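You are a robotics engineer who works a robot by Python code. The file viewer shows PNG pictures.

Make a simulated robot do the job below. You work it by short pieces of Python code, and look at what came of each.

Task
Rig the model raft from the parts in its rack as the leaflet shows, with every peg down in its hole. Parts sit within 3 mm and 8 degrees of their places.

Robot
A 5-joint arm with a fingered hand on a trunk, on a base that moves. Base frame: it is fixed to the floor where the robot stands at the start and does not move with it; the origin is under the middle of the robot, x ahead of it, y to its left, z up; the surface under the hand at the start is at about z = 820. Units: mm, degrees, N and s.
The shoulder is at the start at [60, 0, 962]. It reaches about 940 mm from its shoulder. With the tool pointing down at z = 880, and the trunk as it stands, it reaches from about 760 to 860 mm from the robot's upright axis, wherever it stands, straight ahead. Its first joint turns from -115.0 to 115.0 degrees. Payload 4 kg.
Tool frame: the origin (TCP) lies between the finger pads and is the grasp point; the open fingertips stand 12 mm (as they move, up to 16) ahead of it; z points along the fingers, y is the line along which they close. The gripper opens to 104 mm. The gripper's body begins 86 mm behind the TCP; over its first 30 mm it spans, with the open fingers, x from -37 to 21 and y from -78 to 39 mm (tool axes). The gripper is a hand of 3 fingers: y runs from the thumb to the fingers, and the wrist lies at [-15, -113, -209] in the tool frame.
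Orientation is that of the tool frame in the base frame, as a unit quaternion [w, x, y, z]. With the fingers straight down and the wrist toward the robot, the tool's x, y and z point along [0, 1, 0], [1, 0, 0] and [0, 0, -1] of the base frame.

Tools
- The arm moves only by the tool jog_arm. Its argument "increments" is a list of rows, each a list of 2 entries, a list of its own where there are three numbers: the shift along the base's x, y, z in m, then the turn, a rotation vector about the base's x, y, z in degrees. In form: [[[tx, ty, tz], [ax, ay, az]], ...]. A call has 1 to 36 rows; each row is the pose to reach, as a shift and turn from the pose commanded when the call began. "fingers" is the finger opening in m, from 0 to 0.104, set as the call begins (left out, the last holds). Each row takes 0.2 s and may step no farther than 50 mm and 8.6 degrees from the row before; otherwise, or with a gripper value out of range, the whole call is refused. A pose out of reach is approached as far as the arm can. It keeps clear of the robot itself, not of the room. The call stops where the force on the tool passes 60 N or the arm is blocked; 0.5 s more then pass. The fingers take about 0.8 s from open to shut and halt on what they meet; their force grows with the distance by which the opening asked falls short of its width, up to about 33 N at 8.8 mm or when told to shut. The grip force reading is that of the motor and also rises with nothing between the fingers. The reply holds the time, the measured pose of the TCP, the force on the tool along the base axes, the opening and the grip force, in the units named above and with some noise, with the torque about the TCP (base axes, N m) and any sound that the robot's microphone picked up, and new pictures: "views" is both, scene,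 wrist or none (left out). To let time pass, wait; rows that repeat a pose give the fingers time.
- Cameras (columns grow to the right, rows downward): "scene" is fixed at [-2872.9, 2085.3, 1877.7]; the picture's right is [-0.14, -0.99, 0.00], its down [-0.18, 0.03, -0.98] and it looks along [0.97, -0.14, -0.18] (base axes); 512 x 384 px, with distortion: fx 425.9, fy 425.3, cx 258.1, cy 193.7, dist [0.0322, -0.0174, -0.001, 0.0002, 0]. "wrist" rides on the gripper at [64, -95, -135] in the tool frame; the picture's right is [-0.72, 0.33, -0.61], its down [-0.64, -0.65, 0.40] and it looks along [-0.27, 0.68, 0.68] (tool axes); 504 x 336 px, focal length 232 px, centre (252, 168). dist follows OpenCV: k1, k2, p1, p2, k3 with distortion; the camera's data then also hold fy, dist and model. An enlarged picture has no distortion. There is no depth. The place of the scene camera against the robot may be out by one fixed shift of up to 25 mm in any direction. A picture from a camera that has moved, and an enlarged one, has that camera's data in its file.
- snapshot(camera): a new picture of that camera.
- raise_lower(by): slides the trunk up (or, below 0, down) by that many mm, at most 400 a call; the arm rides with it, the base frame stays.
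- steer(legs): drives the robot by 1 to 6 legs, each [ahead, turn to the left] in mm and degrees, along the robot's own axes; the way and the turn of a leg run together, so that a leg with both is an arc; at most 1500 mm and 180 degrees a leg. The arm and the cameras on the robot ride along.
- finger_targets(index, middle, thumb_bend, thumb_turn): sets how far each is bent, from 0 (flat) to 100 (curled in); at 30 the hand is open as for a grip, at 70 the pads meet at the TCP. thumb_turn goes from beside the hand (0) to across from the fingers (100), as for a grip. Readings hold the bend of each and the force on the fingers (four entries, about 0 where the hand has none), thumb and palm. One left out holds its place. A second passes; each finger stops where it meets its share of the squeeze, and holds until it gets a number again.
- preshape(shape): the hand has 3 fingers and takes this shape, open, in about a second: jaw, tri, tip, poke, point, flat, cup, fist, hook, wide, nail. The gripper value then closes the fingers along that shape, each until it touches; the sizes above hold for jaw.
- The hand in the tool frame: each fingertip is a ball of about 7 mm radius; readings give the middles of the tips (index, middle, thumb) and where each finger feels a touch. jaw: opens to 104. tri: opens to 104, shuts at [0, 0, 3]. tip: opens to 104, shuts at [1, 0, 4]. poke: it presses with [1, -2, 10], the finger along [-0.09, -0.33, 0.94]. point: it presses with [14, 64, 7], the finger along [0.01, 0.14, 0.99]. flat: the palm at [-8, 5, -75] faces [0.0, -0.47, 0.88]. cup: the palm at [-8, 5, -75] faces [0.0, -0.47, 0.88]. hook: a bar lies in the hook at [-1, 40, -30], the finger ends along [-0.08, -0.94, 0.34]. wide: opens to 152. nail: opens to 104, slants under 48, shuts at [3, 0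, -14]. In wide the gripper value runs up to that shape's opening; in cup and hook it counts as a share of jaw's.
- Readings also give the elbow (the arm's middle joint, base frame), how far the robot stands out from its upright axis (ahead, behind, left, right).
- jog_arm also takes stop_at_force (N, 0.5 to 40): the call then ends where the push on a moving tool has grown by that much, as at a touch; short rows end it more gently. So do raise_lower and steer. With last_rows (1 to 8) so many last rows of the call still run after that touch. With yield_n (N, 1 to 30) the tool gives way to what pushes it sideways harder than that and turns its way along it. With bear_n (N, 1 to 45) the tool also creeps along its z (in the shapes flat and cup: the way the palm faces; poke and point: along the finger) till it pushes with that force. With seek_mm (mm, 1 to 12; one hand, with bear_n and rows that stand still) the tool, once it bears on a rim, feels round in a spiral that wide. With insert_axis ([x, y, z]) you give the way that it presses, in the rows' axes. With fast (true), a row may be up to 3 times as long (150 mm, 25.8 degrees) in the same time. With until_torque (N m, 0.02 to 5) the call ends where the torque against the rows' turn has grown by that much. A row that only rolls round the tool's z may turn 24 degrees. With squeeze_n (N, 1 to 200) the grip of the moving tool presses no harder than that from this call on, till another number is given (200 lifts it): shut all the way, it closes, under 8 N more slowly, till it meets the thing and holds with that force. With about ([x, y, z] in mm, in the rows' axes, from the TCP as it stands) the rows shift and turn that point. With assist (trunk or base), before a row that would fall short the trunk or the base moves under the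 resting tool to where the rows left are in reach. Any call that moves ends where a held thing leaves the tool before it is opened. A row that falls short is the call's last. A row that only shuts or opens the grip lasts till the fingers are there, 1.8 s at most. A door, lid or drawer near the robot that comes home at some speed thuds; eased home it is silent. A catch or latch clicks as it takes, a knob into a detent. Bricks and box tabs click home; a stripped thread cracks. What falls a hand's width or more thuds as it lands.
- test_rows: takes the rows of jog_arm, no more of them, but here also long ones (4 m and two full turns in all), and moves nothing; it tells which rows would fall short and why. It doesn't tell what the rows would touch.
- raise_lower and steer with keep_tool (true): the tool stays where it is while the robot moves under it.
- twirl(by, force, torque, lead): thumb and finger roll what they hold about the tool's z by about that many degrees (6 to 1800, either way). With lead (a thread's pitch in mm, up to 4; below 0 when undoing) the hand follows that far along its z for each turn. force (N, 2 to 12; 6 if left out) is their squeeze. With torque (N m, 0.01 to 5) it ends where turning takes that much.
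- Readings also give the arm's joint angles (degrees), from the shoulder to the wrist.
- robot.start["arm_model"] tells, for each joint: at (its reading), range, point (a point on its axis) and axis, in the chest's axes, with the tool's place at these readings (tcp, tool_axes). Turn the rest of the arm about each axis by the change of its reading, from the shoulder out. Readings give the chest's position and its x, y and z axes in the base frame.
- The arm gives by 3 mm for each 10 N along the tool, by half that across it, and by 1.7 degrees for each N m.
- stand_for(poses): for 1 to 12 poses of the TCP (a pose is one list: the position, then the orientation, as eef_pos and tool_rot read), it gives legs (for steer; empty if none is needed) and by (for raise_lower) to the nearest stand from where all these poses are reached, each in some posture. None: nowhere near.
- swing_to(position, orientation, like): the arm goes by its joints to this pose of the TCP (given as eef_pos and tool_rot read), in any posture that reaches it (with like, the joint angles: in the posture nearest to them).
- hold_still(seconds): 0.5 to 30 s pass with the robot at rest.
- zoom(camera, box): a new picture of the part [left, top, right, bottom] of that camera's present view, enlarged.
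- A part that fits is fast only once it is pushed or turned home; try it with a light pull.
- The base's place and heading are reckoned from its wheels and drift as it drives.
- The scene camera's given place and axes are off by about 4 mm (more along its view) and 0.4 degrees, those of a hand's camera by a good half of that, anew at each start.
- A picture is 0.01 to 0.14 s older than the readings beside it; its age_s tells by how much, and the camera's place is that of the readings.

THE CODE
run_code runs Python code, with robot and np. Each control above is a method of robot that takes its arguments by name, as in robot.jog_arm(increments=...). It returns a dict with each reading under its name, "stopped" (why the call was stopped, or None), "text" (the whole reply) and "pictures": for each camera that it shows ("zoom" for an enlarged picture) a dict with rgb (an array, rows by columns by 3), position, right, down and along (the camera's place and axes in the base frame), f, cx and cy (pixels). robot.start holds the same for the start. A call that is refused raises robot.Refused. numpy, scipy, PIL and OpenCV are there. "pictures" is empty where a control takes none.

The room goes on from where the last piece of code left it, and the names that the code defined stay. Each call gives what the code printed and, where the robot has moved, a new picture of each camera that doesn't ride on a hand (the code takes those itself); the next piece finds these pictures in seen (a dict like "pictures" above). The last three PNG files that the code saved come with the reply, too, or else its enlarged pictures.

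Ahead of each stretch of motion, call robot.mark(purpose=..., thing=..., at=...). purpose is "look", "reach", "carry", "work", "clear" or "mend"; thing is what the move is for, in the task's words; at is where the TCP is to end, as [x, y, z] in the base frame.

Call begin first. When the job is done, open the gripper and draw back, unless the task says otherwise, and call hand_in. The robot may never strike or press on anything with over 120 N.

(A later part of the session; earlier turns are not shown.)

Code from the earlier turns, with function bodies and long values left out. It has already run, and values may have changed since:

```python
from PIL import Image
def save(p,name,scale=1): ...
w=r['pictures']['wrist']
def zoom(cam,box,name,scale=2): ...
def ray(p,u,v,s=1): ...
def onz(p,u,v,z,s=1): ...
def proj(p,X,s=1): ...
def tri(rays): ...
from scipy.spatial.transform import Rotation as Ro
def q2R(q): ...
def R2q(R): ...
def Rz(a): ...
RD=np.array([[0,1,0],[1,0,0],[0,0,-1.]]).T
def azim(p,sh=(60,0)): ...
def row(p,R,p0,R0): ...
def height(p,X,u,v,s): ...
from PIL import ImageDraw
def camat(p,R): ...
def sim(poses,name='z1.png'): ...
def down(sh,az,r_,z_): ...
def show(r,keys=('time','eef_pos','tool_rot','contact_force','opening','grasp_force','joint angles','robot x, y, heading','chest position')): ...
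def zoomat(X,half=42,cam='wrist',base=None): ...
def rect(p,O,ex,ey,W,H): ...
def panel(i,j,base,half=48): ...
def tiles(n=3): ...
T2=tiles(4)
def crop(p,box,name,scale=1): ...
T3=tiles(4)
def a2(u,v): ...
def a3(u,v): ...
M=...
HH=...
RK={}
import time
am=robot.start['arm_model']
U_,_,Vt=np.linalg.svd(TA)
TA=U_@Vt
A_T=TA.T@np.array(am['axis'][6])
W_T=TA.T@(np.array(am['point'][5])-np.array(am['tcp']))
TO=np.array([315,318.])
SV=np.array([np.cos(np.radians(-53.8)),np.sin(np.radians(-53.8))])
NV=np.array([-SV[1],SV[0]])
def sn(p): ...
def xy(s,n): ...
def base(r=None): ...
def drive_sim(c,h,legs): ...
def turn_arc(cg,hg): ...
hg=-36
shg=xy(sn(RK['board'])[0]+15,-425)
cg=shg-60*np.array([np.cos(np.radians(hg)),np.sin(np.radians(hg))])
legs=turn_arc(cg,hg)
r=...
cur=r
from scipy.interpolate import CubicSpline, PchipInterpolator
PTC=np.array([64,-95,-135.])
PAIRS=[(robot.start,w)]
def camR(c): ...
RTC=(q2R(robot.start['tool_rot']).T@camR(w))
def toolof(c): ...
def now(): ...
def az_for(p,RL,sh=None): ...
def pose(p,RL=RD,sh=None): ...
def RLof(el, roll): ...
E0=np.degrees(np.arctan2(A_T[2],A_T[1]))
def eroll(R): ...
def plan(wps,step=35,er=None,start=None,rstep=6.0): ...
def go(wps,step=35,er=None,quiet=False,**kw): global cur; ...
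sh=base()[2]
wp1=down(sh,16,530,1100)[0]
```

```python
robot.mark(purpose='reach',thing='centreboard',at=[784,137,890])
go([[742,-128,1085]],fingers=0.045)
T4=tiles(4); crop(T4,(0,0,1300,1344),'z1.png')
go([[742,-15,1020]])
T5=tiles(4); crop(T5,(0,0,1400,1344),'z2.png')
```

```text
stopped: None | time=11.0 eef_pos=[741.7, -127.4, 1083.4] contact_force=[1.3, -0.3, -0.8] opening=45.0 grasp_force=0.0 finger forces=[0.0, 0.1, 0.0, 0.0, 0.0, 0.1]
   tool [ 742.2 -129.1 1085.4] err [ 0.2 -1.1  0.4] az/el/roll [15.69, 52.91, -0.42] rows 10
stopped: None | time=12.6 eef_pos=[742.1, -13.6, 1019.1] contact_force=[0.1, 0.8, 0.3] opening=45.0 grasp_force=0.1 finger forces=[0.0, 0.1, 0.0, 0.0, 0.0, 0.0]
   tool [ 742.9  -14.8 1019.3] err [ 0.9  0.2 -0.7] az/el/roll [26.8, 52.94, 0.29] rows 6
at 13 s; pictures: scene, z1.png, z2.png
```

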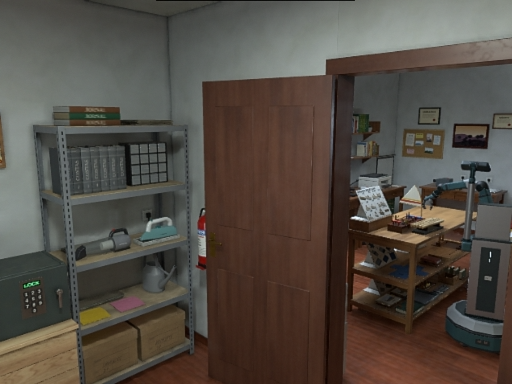

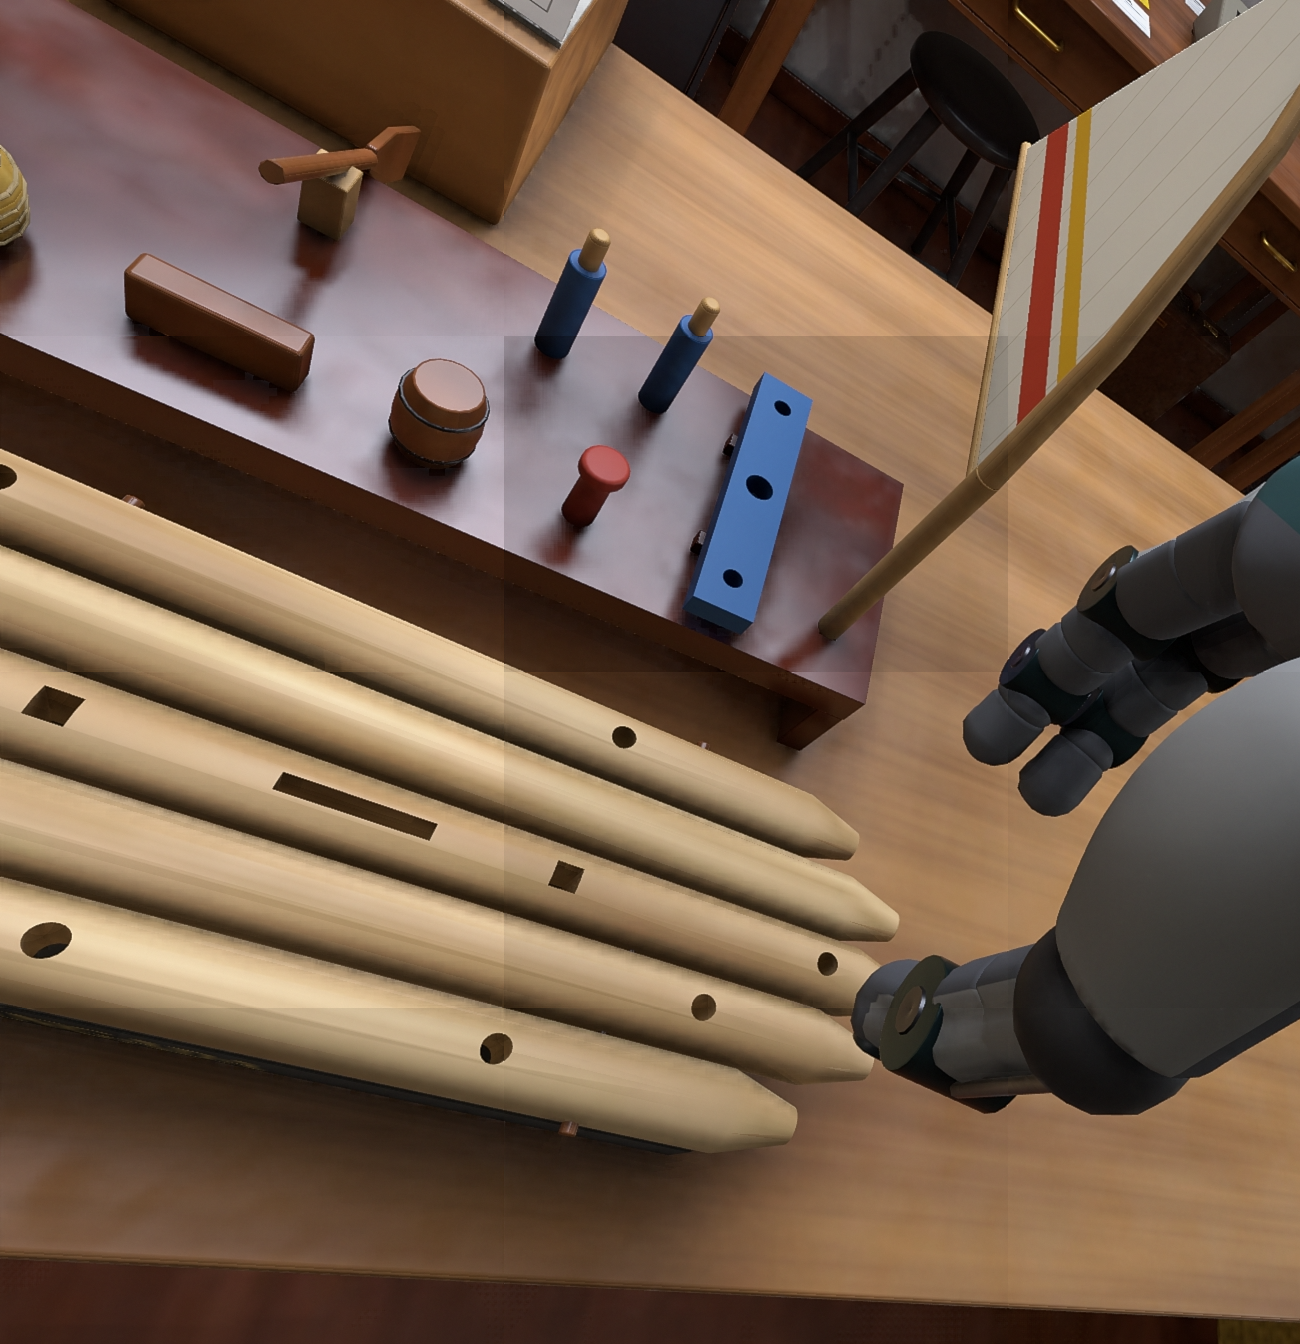

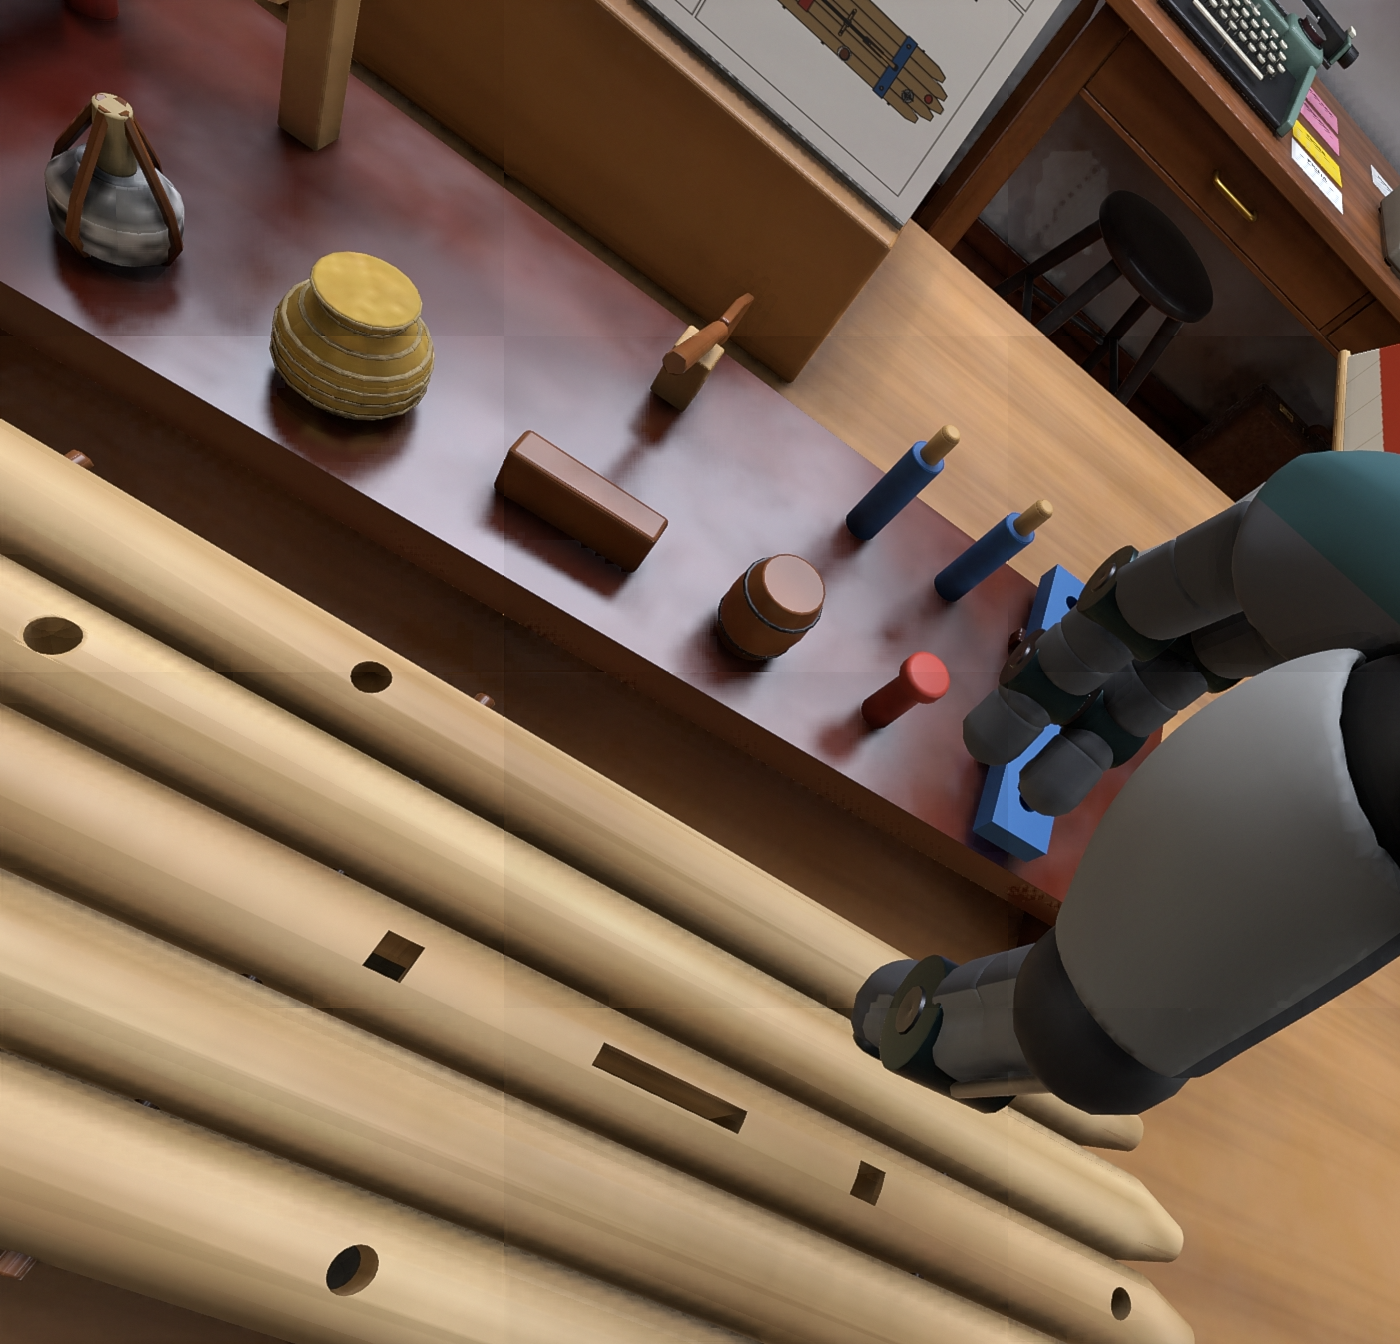

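```python
OBS={'T4':dict(hCross=(53.5,706),hSlot=(355,806),hMast=(566,876.5),hBarrel=(45.5,940.5),hBollard=(827.5,963.5),
   barrelTop=(447,390),bollardTop=(604,466),postATop=(599,236),postBTop=(710,304),oarHandle=(270,171),blueC1=(751,620),blueC2=(689,596),blueC4=(765,373),
   slot1=(283,772),slot2=(438,824),slot3=(431,840),slot4=(272,789),hPostA=(624,737),hPostB=(496,1048.5),hAnchor=(703.5,1007),blueF=(782.5,408),blueM=(759.5,487),blueN=(733,578),blueC3=(812,400),
   bd1=(146,254),bd2=(314,336),bd3=(303,356),bd4=(129,272),rackFR=(903,484),rackNR=(865,702),boxB=(496,223),boom=(1026,146)),
 'T5':dict(hCross=(393.5,956),hSlot=(670,1088),hMast=(868,1183),hBarrel=(352.5,1270),hBollard=(1121,1303.5),barrelTop=(793,583),bollardTop=(927,675),postATop=(951,433),postBTop=(1044,508),oarHandle=(675,361),blueC1=(1046,852),blueC2=(989,818),blueC4=(1058,565),
   slot1=(605,1043),slot2=(747,1112),slot3=(740,1133),slot4=(592,1063),hBasket=(371,677),hBenchA=(53,635.5),basketTop=(366,291),anchorTop=(112,105),bd1=(529,430),bd2=(668,522),bd3=(656,540),bd4=(513,448),boxB=(789,382),boom=(1345,353))}
for k in OBS['T4']:
    if k in OBS['T5']:
        X,e=tri([ray(T4,*OBS['T4'][k]),ray(T5,*OBS['T5'][k])]); print(k,X,np.round(e[0],2))
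```

```text
hCross [677.1  27.1 911. ] 0.55
hSlot [714.4 -30.8 910.1] 0.57
hMast [747.4 -81.9 908.5] 0.62
hBarrel [648.6 -24.1 910.9] 0.31
hBollard [ 799.5 -162.6  906.8] 0.61
barrelTop [815.1  80.  919.2] 0.08
bollardTop [846.6  35.1 919.6] 0.66
postATop [888.3 108.1 949.5] 0.84
postBTop [914.7  71.4 949.2] 1.06
oarHandle [796.2 146.4 947. ] 0.61
blueC1 [867.1 -40.3 905.8] 0.74
blueC2 [853.  -19.1 903. ] 0.17
blueC4 [964.6  59.4 903.3] 0.71
slot1 [706.  -13.2 910.9] 0.52
slot2 [728.3 -47.1 908.9] 0.67
slot3 [724.2 -50.1 909.2] 0.56
slot4 [702.  -15.7 909.3] 0.42
bd1 [768.2 155.  905.3] 0.82
bd2 [794.1 115.8 907.3] 0.99
bd3 [788.5 111.7 904.3] 0.56
bd4 [760.6 149.4 905.5] 0.66
boxB [959.4 221.6 817.4] 1.11
boom [1113.3   84.3 1009. ] 0.55
at 13 s; pictures: none, as the robot has not moved
```

```python
CT=dict(position=PTC,right=RTC[:,0],down=RTC[:,1],along=RTC[:,2],f=930.,cx=1008,cy=672)
def onx(u,v,x):
    o,d=ray(CT,u,v); return o+d*(x-o[0])/d[0]
print(cur['fingertips'],cur['bend'])
print(proj(CT,np.array(cur['fingertips'])))
for x in (12,16,20): print(x,'DIP',onx(1020,658,x),'PIP',onx(1105,580,x+3),'thumbIP',onx(910,1010,x-6))
im=Image.fromarray(T5['rgb']); d=ImageDraw.Draw(im)
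for t in cur['fingertips']:
    u,v=proj(CT,np.array(t)); rr=7*930/np.linalg.norm(np.array(t)-PTC); d.ellipse([u-rr,v-rr,u+rr,v+rr],outline='red')
im.crop((800,400,1500,1150)).resize((1400,1500),Image.LANCZOS).save('z1.png')
from scipy.optimize import least_squares
def solve_line(v,azb,p,x0=(53,0)):
    def f(x):
        R=pose(p,RLof(*x)); u=R@v/np.linalg.norm(v); return [u[2]*57.3,np.degrees(np.arctan2(u[1],u[0]))-azb]
    return least_squares(f,x0).x
pg=np.r_[xy(437,264),897]
er=solve_line(np.array([6,24.5,0.7]),36.2,pg); R=pose(pg,RLof(*er)); print(er,np.round(Rz(53.8)@R,3).tolist())
```

```text
[[6.4, 29.7, 3.9], [-10.8, 29.1, 4.0], [0.4, -30.8, 3.0]] [53.0, 53.0, 53.0, 100.0]
[[ 994.7  728.4]
 [1051.7  780.7]
 [ 901.7 1001.6]]
12 DIP [12.  41.2 -5.2] PIP [ 15.   42.6 -33.8] thumbIP [  6.  -38.6 -13. ]
16 DIP [ 16.   30.7 -15.2] PIP [ 19.   31.4 -42.1] thumbIP [ 10.  -42.4 -21.5]
20 DIP [ 20.   20.2 -25.2] PIP [ 23.   20.1 -50.4] thumbIP [ 14.  -46.3 -29.9]
[52.7 15.5] [[-0.958, 0.239, -0.16], [0.238, 0.971, 0.028], [0.162, -0.012, -0.987]]
at 13 s; pictures: z1.png
```

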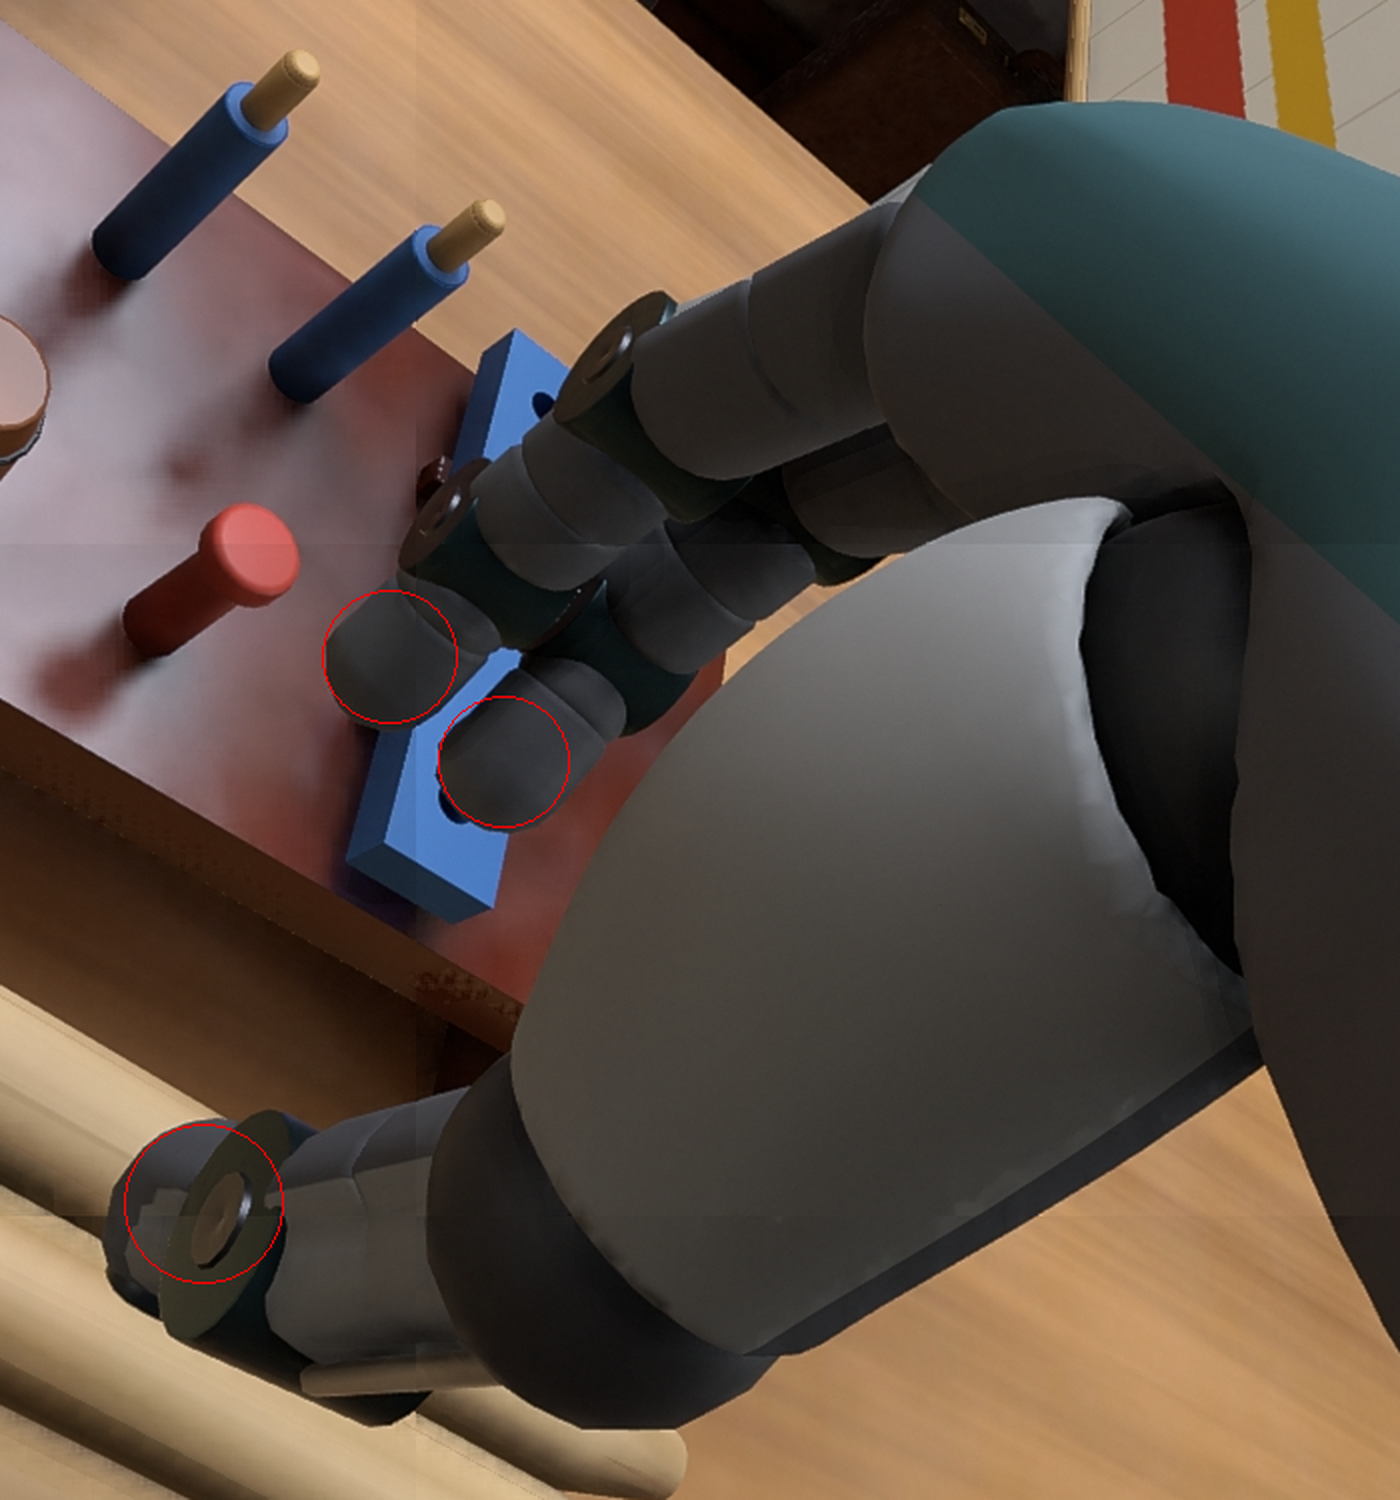

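```python
robot.mark(purpose='reach',thing='centreboard',at=[786,122,897])
pb=np.r_[xy(444,262),975]
go([pb],er=tuple(er),fingers=0.028)
print(cur['fingertips'],cur['bend'])
T6=tiles(4); crop(T6,(0,0,1500,1344),'z1.png')
```

```text
stopped: None | time=14.5 eef_pos=[788.2, 115.9, 973.2] contact_force=[0.0, 0.7, 0.4] opening=28.0 grasp_force=0.1 finger forces=[0.0, 0.0, 0.0, 0.0, 0.1, 0.0]
   tool [786.7 114.2 976. ] err [-2.  -0.2  1. ] az/el/roll [33.96, 52.91, 15.12] rows 7
[[5.7, 21.7, 3.9], [-11.2, 20.9, 4.4], [-0.8, -21.6, 3.2]] [59.0, 59.0, 59.0, 100.0]
at 14 s; pictures: scene, z1.png
```

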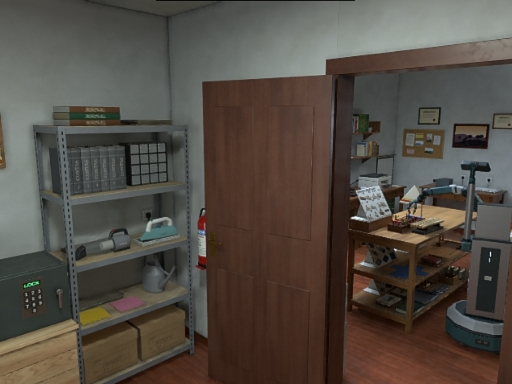

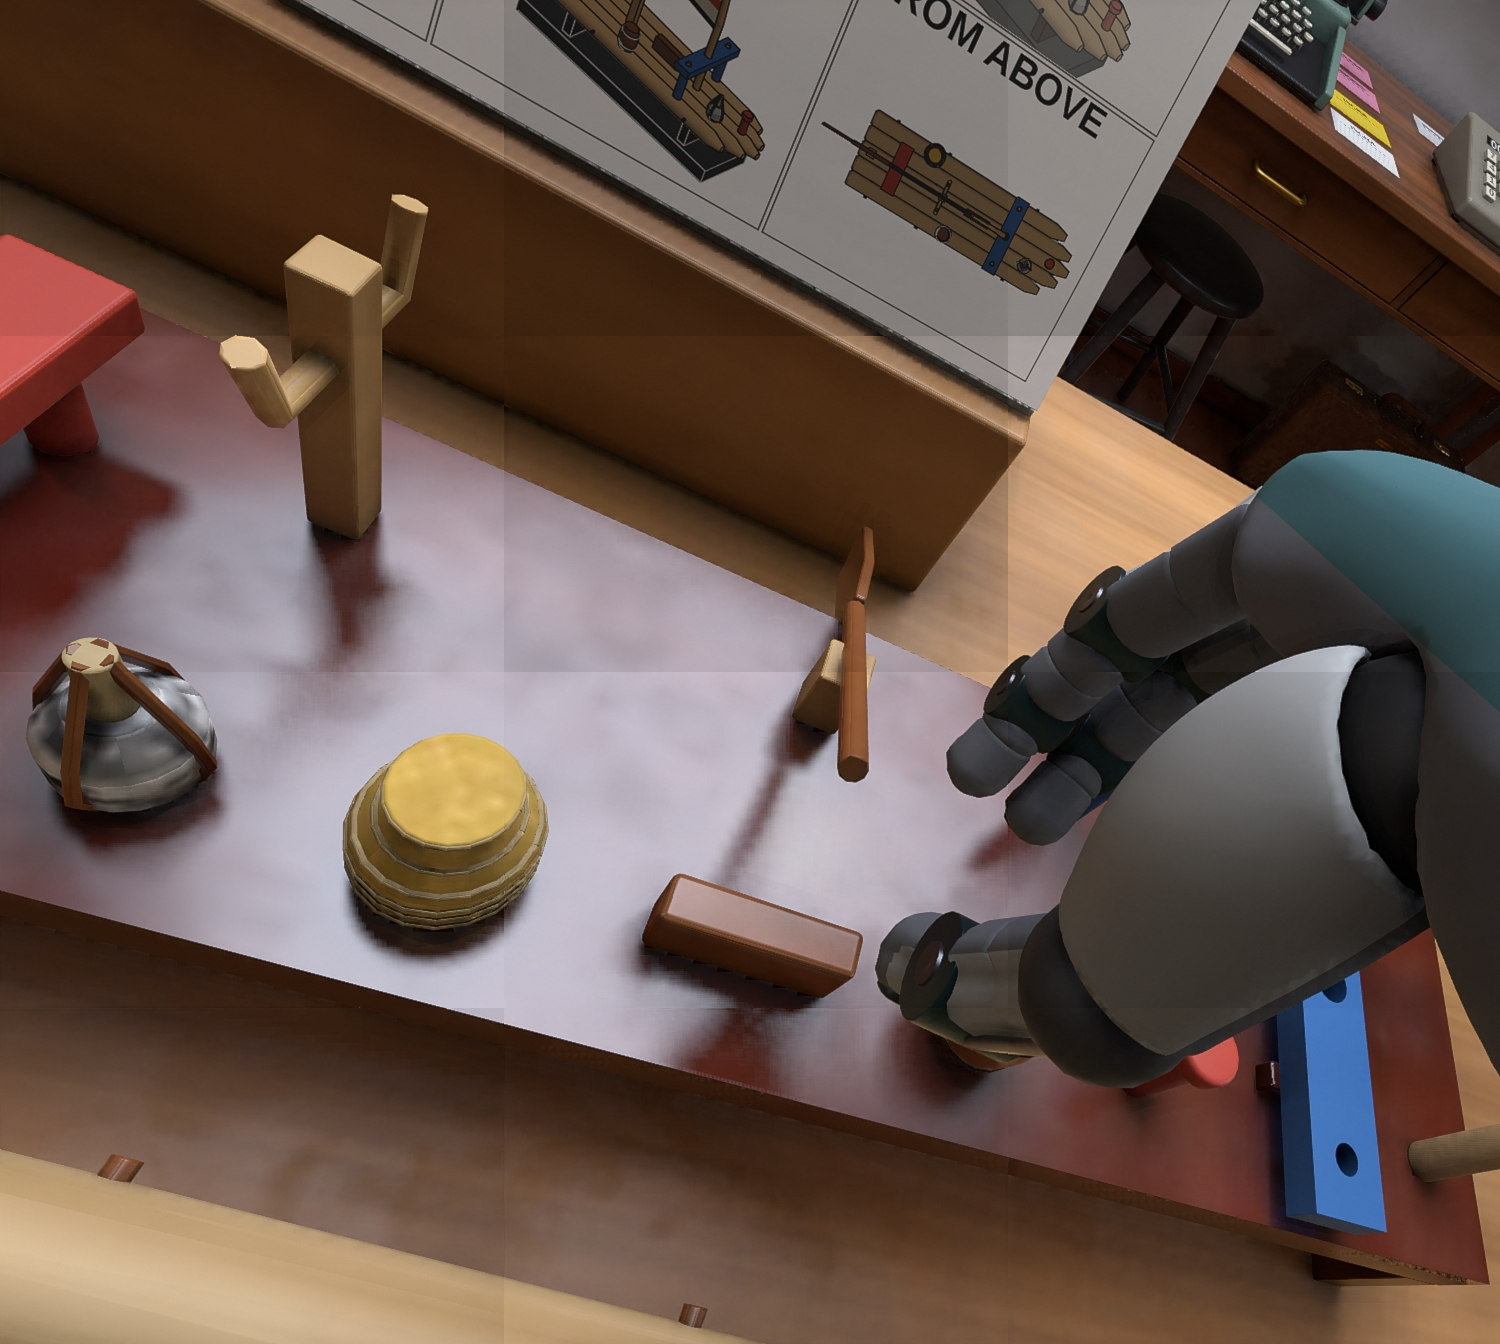

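```python
def fk(r):
    q=np.array(r['joint angles'])-np.array(am['at']); p=np.array(am['tcp'],float); R=TA.copy()
    for i in (6,5,3,1,0):
        Q=Ro.from_rotvec(np.array(am['axis'][i])/np.linalg.norm(am['axis'][i])*np.radians(q[i])).as_matrix(); o=np.array(am['point'][i]); p=o+Q@(p-o); R=Q@R
    C=np.array(r['chest axes']).T; return np.array(r['chest position'])+C@p,C@R
for r_,c in PAIRS:
    pt,Rt=toolof(c); pf,Rf=fk(r_); Re=q2R(r_['tool_rot'])
    print('eef-cam',np.array(r_['eef_pos'])-pt,'fk-cam',pf-pt,np.round(Ro.from_matrix(Re@Rt.T).as_rotvec(degrees=True),2).tolist(),np.round(Ro.from_matrix(Rf@Rt.T).as_rotvec(degrees=True),2).tolist())
def blob(p,uv,rad=22):
    u,v=int(uv[0]),int(uv[1]); g=p['rgb'][max(v-rad,0):v+rad,max(u-rad,0):u+rad].astype(float); 
    g=g[...,0]+g[...,1]; edge=np.r_[g[0],g[-1],g[:,0],g[:,-1]]
    return g,edge
OBS['T6']=dict(bd1=(679,874),bd2=(863,934),bd3=(857,973),bd4=(663,917),basketTop=(454.5,789),anchorTop=(91,654.5),oarHandle=(853,768),blueN=(1346.5,1159),blueC1=(1386,1232),blueC2=(1316,1214),boxB=(912,592),crossTop=(333,265),crossF=(409,204),crossN=(243,352),oarTip=(867,528),oarNeck=(856,601),rackNR=(1488,1283),bench2=(135,291),crossB=(358,539),bench1=(8,235))
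OBS['T5'].update(crossB=(318,150),oarTip=(751,294))
OBS['T4'].update(oarTip=(419,128))
OBS['T2']={k:a2(*v[0]) for k,v in M.items() if k not in('boardFL','blueC','blueHoleN','rackNR','mastRing')}
OBS['T2'].update(blueN=a2(1146,752),blueC1=a2(1169,805),blueC2=a2(1121,793),rackNL=a2(83,490),bd1=a2(724,555),boxB=a2(822,232))
OBS['T3']={k:a3(*v[1]) for k,v in M.items() if k not in('boardFL','blueC','blueHoleN','mastRing')}
OBS['T3'].update({k:a3(*v) for k,v in dict(hBenchB=(349,859),hBasket=(547,650),hCross=(624.5,791),hBarrel=(671,935.5),hSlot=(779.5,799),hPostB=(888.5,928.5),bd1=(556,445),bd2=(656,463),barrelTop=(743,479),bollardTop=(843,498),postATop=(816,334),postBTop=(888,356),blueF=(922,382.5),blueM=(923,459),blueN=(925,543),blueC4=(905,357),blueC3=(938,365),blueC1=(944,574),blueC2=(906,571),rackFR=(999,398),boxB=(661,243),boom=(1073,138),crossB=(321,281)).items()})
VIEWS=dict(T2=(T2,'a'),T3=(T3,'b'),T4=(T4,'0'),T5=(T5,'0'),T6=(T6,'0'))
def adjcam(c,dv,st=None,mount=None):
    Rc=camR(c); pc=np.array(c['position'],float)
    if mount is not None: pc=pc+Rc@mount[:3]; Rc=Rc@Ro.from_rotvec(np.radians(mount[3:])).as_matrix()
    pc=pc+dv[:3]; Rc=Ro.from_rotvec(np.radians(dv[3:])).as_matrix()@Rc
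    if st is not None:
        Q=Rz(st[2]); o=np.array([700,50,0.]); pc=o+Q@(pc-o)+np.array([st[0],st[1],0]); Rc=Q@Rc
    d=dict(c); d.update(position=pc,right=Rc[:,0],down=Rc[:,1],along=Rc[:,2]); return d
def BA(VIEWS,OBS,planes,sp=0.8,sr=0.12,spx=1.2,verbose=True):
    names=sorted({k for v in VIEWS for k in OBS[v]}); vs=list(VIEWS); sts=sorted({s for _,s in VIEWS.values()}-{'0'})
    inpl={k:i for i,pl in enumerate(planes) for k in pl}
    names=[k for k in names if sum(k in OBS[v] for v in vs)>1 or k in inpl]
    X0=[]
    for k in names:
        rs=[ray(VIEWS[v][0],*OBS[v][k]) for v in vs if k in OBS[v]]
        X0.append(tri(rs)[0] if len(rs)>1 else rs[0][0]+rs[0][1]*(905-rs[0][0][2])/rs[0][1][2])
    nX=len(names)*3
    def un(x):
        X=dict(zip(names,x[:nX].reshape(-1,3))); i=nX; dv=x[i:i+6*len(vs)].reshape(-1,6); i+=6*len(vs)
        st=dict(zip(sts,x[i:i+3*len(sts)].reshape(-1,3))); i+=3*len(sts); return X,dv,st,x[i:i+6],x[i+6:]
    def f(x,detail=False):
        X,dv,st,mt,pz=un(x); res=[]; det={}
        for j,v in enumerate(vs):
            c=adjcam(VIEWS[v][0],dv[j],st.get(VIEWS[v][1]),mt); ks=[k for k in OBS[v] if k in X]
            e=proj(c,np.array([X[k] for k in ks]))-np.array([OBS[v][k] for k in ks]); res+=list(e.ravel()/spx); det[v]=(c,dict(zip(ks,e)))
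            res+=list(dv[j][:3]/sp)+list(dv[j][3:]/sr)
        for s in st.values(): res+=[s[0]/10,s[1]/10,s[2]/1.0]
        res+=list(mt[:3]/1.2)+list(mt[3:]/0.2)
        for k,i in inpl.items():
            if k in X: res.append((X[k][2]-pz[i])/0.15)
        return det if detail else np.array(res)
    x0=np.r_[np.ravel(X0),np.zeros(6*len(vs)+3*len(sts)+6),[np.mean([X0[names.index(k)][2] for k in pl if k in names]) for pl in planes]]
    s=least_squares(f,x0,loss='soft_l1',f_scale=1.5,x_scale='jac'); X,dv,st,mt,pz=un(s.x); det=f(s.x,True)
    if verbose:
        print('cost',s.cost,'mount',np.round(mt,2).tolist(),'planes',pz,{k:np.round(v,2).tolist() for k,v in st.items()})
        for j,v in enumerate(vs):
            e=det[v][1]; print(v,np.round(dv[j],2).tolist(),'rms',round(float(np.sqrt(np.mean(np.square(list(e.values()))))),2),{k:np.round(x,1).tolist() for k,x in e.items() if np.abs(x).max()>3})
    return X,{v:det[v][0] for v in vs},mt
HOLES=['hOar','hBenchA','hBenchB','hBasket','hCross','hBarrel','hSlot','hMast','hPostA','hPostB','hAnchor','hBollard']
planes=[HOLES+['slot1','slot2','slot3','slot4'],['blueF','blueM','blueN','blueC1','blueC2','blueC3','blueC4'],['rackFL','rackFR','rackNR','rackNL','crossB'],['bd1','bd2','bd3','bd4'],['bench1','bench2','bench3','bench4']]
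X,CA,MT=BA(VIEWS,OBS,planes)
for k in X: print(k,X[k],sn(X[k]))
```

```text
eef-cam [-0.1  2.7 -2. ] fk-cam [-1.5  0.7 -0.9] [-0.0, -0.0, -0.0] [-0.0, 0.12, 0.07]
eef-cam [-0.5  1.7 -2. ] fk-cam [ 0.3  0.6 -1.5] [-0.01, 0.04, 0.08] [0.11, 0.12, 0.08]
eef-cam [-0.8  1.2 -0.2] fk-cam [ 0.1  0.7 -0.5] [0.04, 0.11, -0.0] [-0.01, 0.18, 0.06]
eef-cam [ 1.5  1.7 -2.8] fk-cam [ 1.1  1.2 -1. ] [0.29, 0.0, -0.11] [0.21, -0.01, 0.06]
cost 44.53643234175297 mount [0.09, -0.06, 0.07, 0.07, 0.06, -0.08] planes [910.2 908.  887.2 908.9 927.2] {'a': [0.46, -6.43, -0.28], 'b': [-0.67, -2.57, -0.1]}
T2 [0.0, -0.04, 0.08, 0.05, -0.1, -0.01] rms 0.6 {}
T3 [-0.0, -0.02, -0.08, -0.0, 0.04, -0.0] rms 0.85 {'crossN': [0.1, -5.2]}
T4 [-0.06, -0.23, -0.47, -0.01, 0.11, 0.11] rms 0.59 {}
T5 [-0.18, 0.27, 0.58, -0.12, -0.01, -0.01] rms 0.81 {}
T6 [0.24, 0.02, -0.09, 0.07, -0.07, -0.06] rms 0.58 {}
anchorTop [699.7 235.9 930.8] [293.5 261.9]
barrelTop [814.2  79.7 919.8] [487.1 262.1]
basketTop [734.6 187.7 925.9] [353.  261.7]
bd1 [766.2 152.2 908.9] [400.3 266.1]
bd2 [793.2 115.1 908.8] [446.1 266.1]
bd3 [786.  109.1 908.9] [446.7 256.7]
bd4 [758.3 146.3 908.9] [400.3 256.3]
bench1 [726.5 336.6 927.2] [228.1 343. ]
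bench2 [739.8 318.4 927.2] [250.5 343.1]
bench3 [673.3 269.8 927.2] [250.5 260.7]
bench4 [659.7 288.1 927.2] [227.7 260.5]
blueC1 [865.3 -40.7 908. ] [614.4 232.2]
blueC2 [849.4 -19.9 908. ] [588.4 231.7]
blueC3 [974.8  38.2 908. ] [615.5 367.2]
blueC4 [959.3  57.9 908. ] [590.4 366.3]
blueF [954.7  39.1 908. ] [602.9 351.5]
blueM [913.    8.9 908. ] [602.6 300. ]
blueN [871.  -21.3 907.9] [602.2 248.3]
bollardTop [845.2  34.6 921.4] [541.8 260.5]
boom [1106.4   83.2 1011.7] [656.9 500. ]
boxB [950.1 214.6 826.7] [458.6 451.5]
crossB [759.7 272.7 887.2] [299.2 332.1]
crossF [782.3 295.5 965.6] [294.1 363.8]
crossN [737.3 263.  965.3] [293.8 308.3]
crossTop [760.  279.5 966.9] [293.8 336.4]
hAnchor [ 754.9 -142.2  910.2] [631.1  83.2]
hBarrel [648.7 -24.6 910.3] [473.6  66.9]
hBasket [698.3  89.9 910.2] [410.5 174.6]
hBenchA [650.8 116.1 910.2] [361.2 151.7]
hBenchB [607.1  88.6 910.2] [357.6 100.2]
hBollard [ 798.  -161.6  910.2] [672.3 106.6]
hCross [677.2  26.8 910.2] [448.9 120.3]
hMast [746.9 -82.  910.2] [577.9 112.3]
hOar [602.1 144.4 910.2] [309.7 129.1]
hPostA [790.8 -54.2 910.2] [581.3 164.1]
hPostB [ 703.5 -110.1  910.2] [575.   60.7]
hSlot [714.5 -31.3 910.3] [517.8 116.1]
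oarHandle [794.7 145.  948.6] [422.9 284.9]
oarNeck [865.  196.6 897.7] [422.8 372.1]
oarTip [909.4 228.3 874.9] [423.5 426.7]
postATop [885.5 106.8 951.8] [507.4 335.6]
postBTop [911.9  70.6 951.4] [552.1 335.6]
rackFL [741.9 364.4 887.2] [214.6 371.9]
rackFR [1015.1  -13.4  887.2] [680.9 369.3]
rackNL [629.2 282.2 887.2] [214.5 232.4]
rackNR [902.8 -94.7 887.2] [680.2 230.5]
slot1 [706.2 -13.6 910.3] [498.6 119.9]
slot2 [728.  -47.5 910.2] [538.9 117.4]
slot3 [724.  -50.5 910.2] [538.9 112.4]
slot4 [701.8 -16.1 910.2] [498.1 114.8]
at 14 s; pictures: none, as the robot has not moved
```

```python
del OBS['T3']['crossN']
for sp,sr in ((0.3,0.04),(0.1,0.015)):
    X,CA,MT=BA(VIEWS,OBS,planes,sp,sr)
    print({k:np.round(np.r_[sn(X[k]),X[k][2]],1).tolist() for k in ('boxB','bd1','bd2','bd3','bd4','hSlot','hPostA','hPostB','oarHandle')})
g=(X['bd1']+X['bd2']+X['bd3']+X['bd4'])/4; print(g,sn(g))
crop(T6,(600,820,920,1040),'z1.png',4)
```

```text
cost 45.86833734168462 mount [-0.09, 0.1, 0.02, 0.13, 0.02, -0.3] planes [910.2 907.9 887.1 908.5 926.6] {'a': [0.35, -6.13, -0.27], 'b': [-1.08, -2.58, -0.08]}
T2 [0.0, -0.01, 0.05, 0.01, -0.02, -0.0] rms 0.65 {}
T3 [-0.0, -0.0, -0.1, 0.0, 0.0, -0.0] rms 0.64 {}
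T4 [-0.06, -0.01, -0.27, -0.01, 0.04, 0.05] rms 0.65 {}
T5 [-0.08, -0.11, 0.42, -0.03, -0.01, -0.01] rms 0.84 {}
T6 [0.15, 0.13, -0.03, 0.04, -0.01, -0.03] rms 0.6 {}
{'boxB': [457.8, 451.3, 826.2], 'bd1': [400.0, 265.7, 908.6], 'bd2': [445.9, 265.9, 908.5], 'bd3': [446.5, 256.5, 908.5], 'bd4': [400.1, 255.9, 908.6], 'hSlot': [518.0, 116.0, 910.2], 'hPostA': [581.5, 164.3, 910.2], 'hPostB': [575.4, 60.7, 910.2], 'oarHandle': [422.5, 284.7, 948.2]}
cost 52.35517423294677 mount [-0.49, 1.19, -0.04, 0.15, 0.01, -0.41] planes [909.5 907.2 886.4 907.8 925.5] {'a': [0.04, -6.02, -0.25], 'b': [-0.99, -2.66, -0.07]}
T2 [0.0, -0.0, 0.0, 0.0, -0.0, -0.0] rms 0.66 {}
T3 [-0.0, -0.0, -0.02, -0.0, -0.0, -0.0] rms 0.68 {}
T4 [-0.02, 0.01, -0.06, -0.0, 0.01, 0.01] rms 0.74 {}
T5 [-0.01, -0.07, 0.12, -0.01, -0.01, -0.01] rms 0.92 {}
T6 [0.02, 0.05, -0.02, 0.01, 0.0, -0.0] rms 0.64 {}
{'boxB': [457.6, 450.3, 825.2], 'bd1': [400.2, 264.6, 907.8], 'bd2': [446.0, 264.8, 907.8], 'bd3': [446.7, 255.4, 907.8], 'bd4': [400.2, 254.7, 907.8], 'hSlot': [518.3, 115.1, 909.5], 'hPostA': [581.9, 163.5, 909.5], 'hPostB': [575.8, 59.8, 909.5], 'oarHandle': [422.6, 283.6, 947.4]}
[774.7 129.9 907.8] [423.3 259.9]
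at 14 s; pictures: z1.png
```

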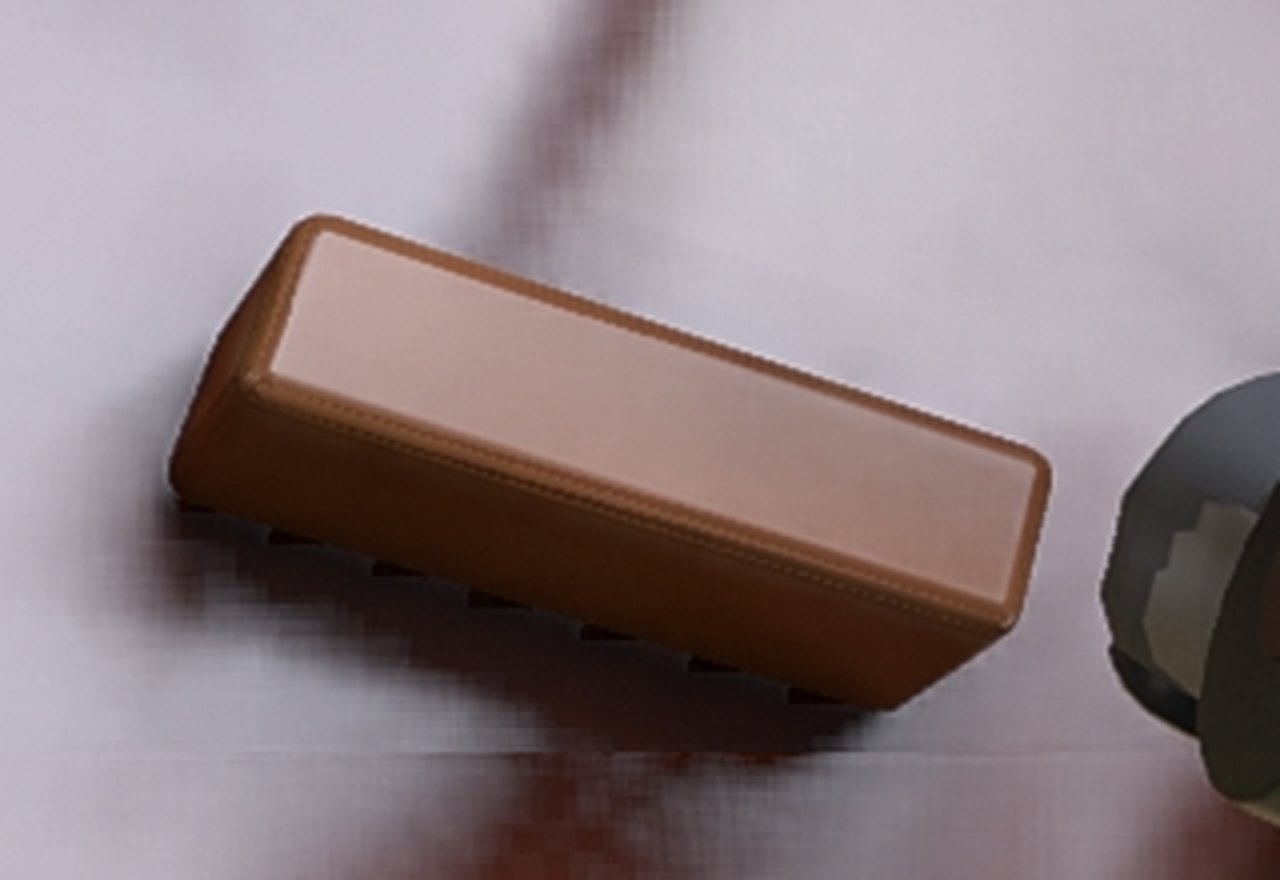

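```python
X,CA,MT=BA(VIEWS,OBS,planes,0.2,0.025,verbose=False)
def cal(c): return adjcam(c,np.zeros(6),None,MT)
def P3(s,n,z): return np.r_[xy(s,n),z]
def snz(p): return np.r_[sn(p),p[2]]
g=(X['bd1']+X['bd2']+X['bd3']+X['bd4'])/4; print(snz(g))
pin=P3(sn(g)[0]+13,sn(g)[1],899.5); v_it=np.array([6.3,24.5,0.8])
er=solve_line(v_it,36.4,pin); R=pose(pin,RLof(*er)); pg=pin-R@np.array([2.6,0,3.8]); print(er,snz(pg))
go([pg+P3(3,0,35)-P3(0,0,0),pg],er=tuple(er),step=25,squeeze_n=14,stop_at_force=6)
def tile(box,name,scale=2):
    zp=robot.zoom(camera='wrist',box=box)['pictures']['zoom']; save(zp,name,scale); return zp
zp=tile([180,140,324,236+24],'z1.png',2.5)
```

```text
[423.1 260.6 908.3]
[52.6 16.2] [439.2 259.9 902.8]
stopped: None | time=18.1 eef_pos=[786.5, 119.2, 901.5] contact_force=[-0.7, 0.0, 0.1] opening=28.0 grasp_force=0.1 finger forces=[0.0, 0.0, 0.0, 0.0, 0.0, 0.0]
   tool [785.9 117.6 902.4] err [ 1.8  0.6 -0.4] az/el/roll [34.22, 52.39, 15.92] rows 5
at 18 s; pictures: scene, z1.png
```

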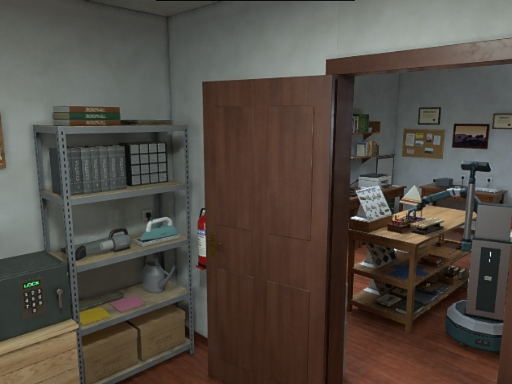

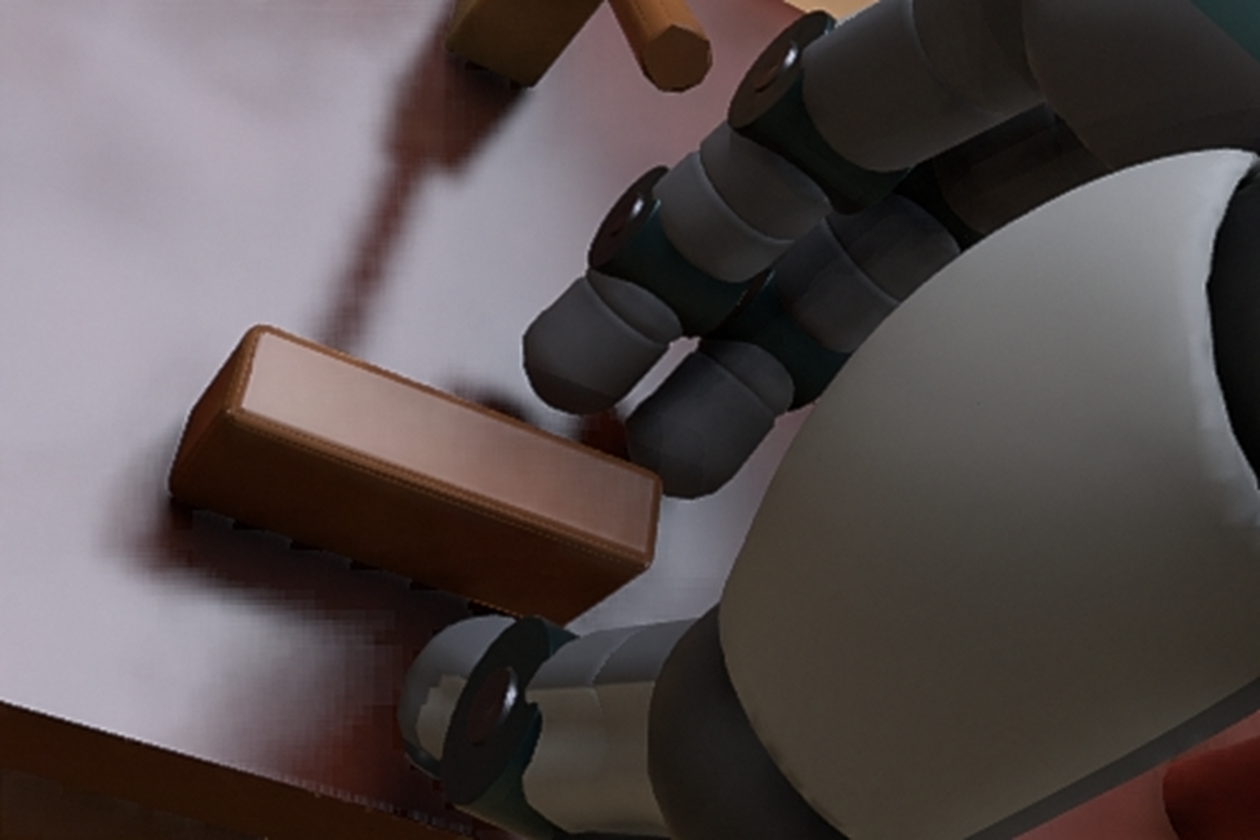

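```python
print(proj(cal(zp),np.array([X[k] for k in('bd1','bd2','bd3','bd4','oarHandle')]),2.5))
cur=robot.finger_targets(index=74,thumb_bend=74); print(cur['text'])
zp=tile([180,140,324,236+24],'z1.png',2.5)
p,R=now(); print(snz(p),[snz(p+R@np.array(t)) for t in cur['fingertips']])
```

```text
[[254.9 325.4]
 [659.2 478.8]
 [654.5 561.2]
 [228.1 411.9]
 [675.9  51.6]]
time: 19.2
eef_pos: [784.2, 119.0, 901.7]
tool_rot: [-0.073, 0.561, 0.824, 0.044]
contact_force: [-3.6, -1.2, 1.8]
mean force: [-0.84, -0.13, 0.15]
ft_torque: [0.02, 0.01, 0.0]
opening: 7.2
grasp_force: 8.6
shape: fingers
bend: [67.0, 59.0, 70.0, 100.0]
finger forces: [6.8, 0.0, 0.1, 0.1, 9.9, 0.0]
fingertips: [[5.9, 13.2, 2.7], [-11.2, 20.9, 4.4], [0.0, -7.5, 3.5]]
touch: [[5.1, 8.3, 3.4], -, [0.3, -3.1, 2.7]]
joint angles: [-69.8, 34.9, 0.0, 79.5, 0.0, 28.1, 16.3]
elbow: [423.9, -159.6, 1219.0]
trunk travel left (down, up): [-475.0, 515.0]
robot x, y, heading: [184.2, -254.4, -35.3]
stands out: [327.0, 286.0, 696.0, 326.0]
chest position: [187.4, -253.9, 962.1]
chest axes: [[0.8166, -0.5771, 0.0003], [0.5771, 0.8166, 0.0001], [-0.0003, 0.0001, 1.0]]
[438.9 260.4 902.9] [array([436.2, 274.7, 901.1]), array([454.2, 277.9, 896.5]), array([436.5, 253.3, 899.6])]
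at 19 s; pictures: scene, z1.png
```

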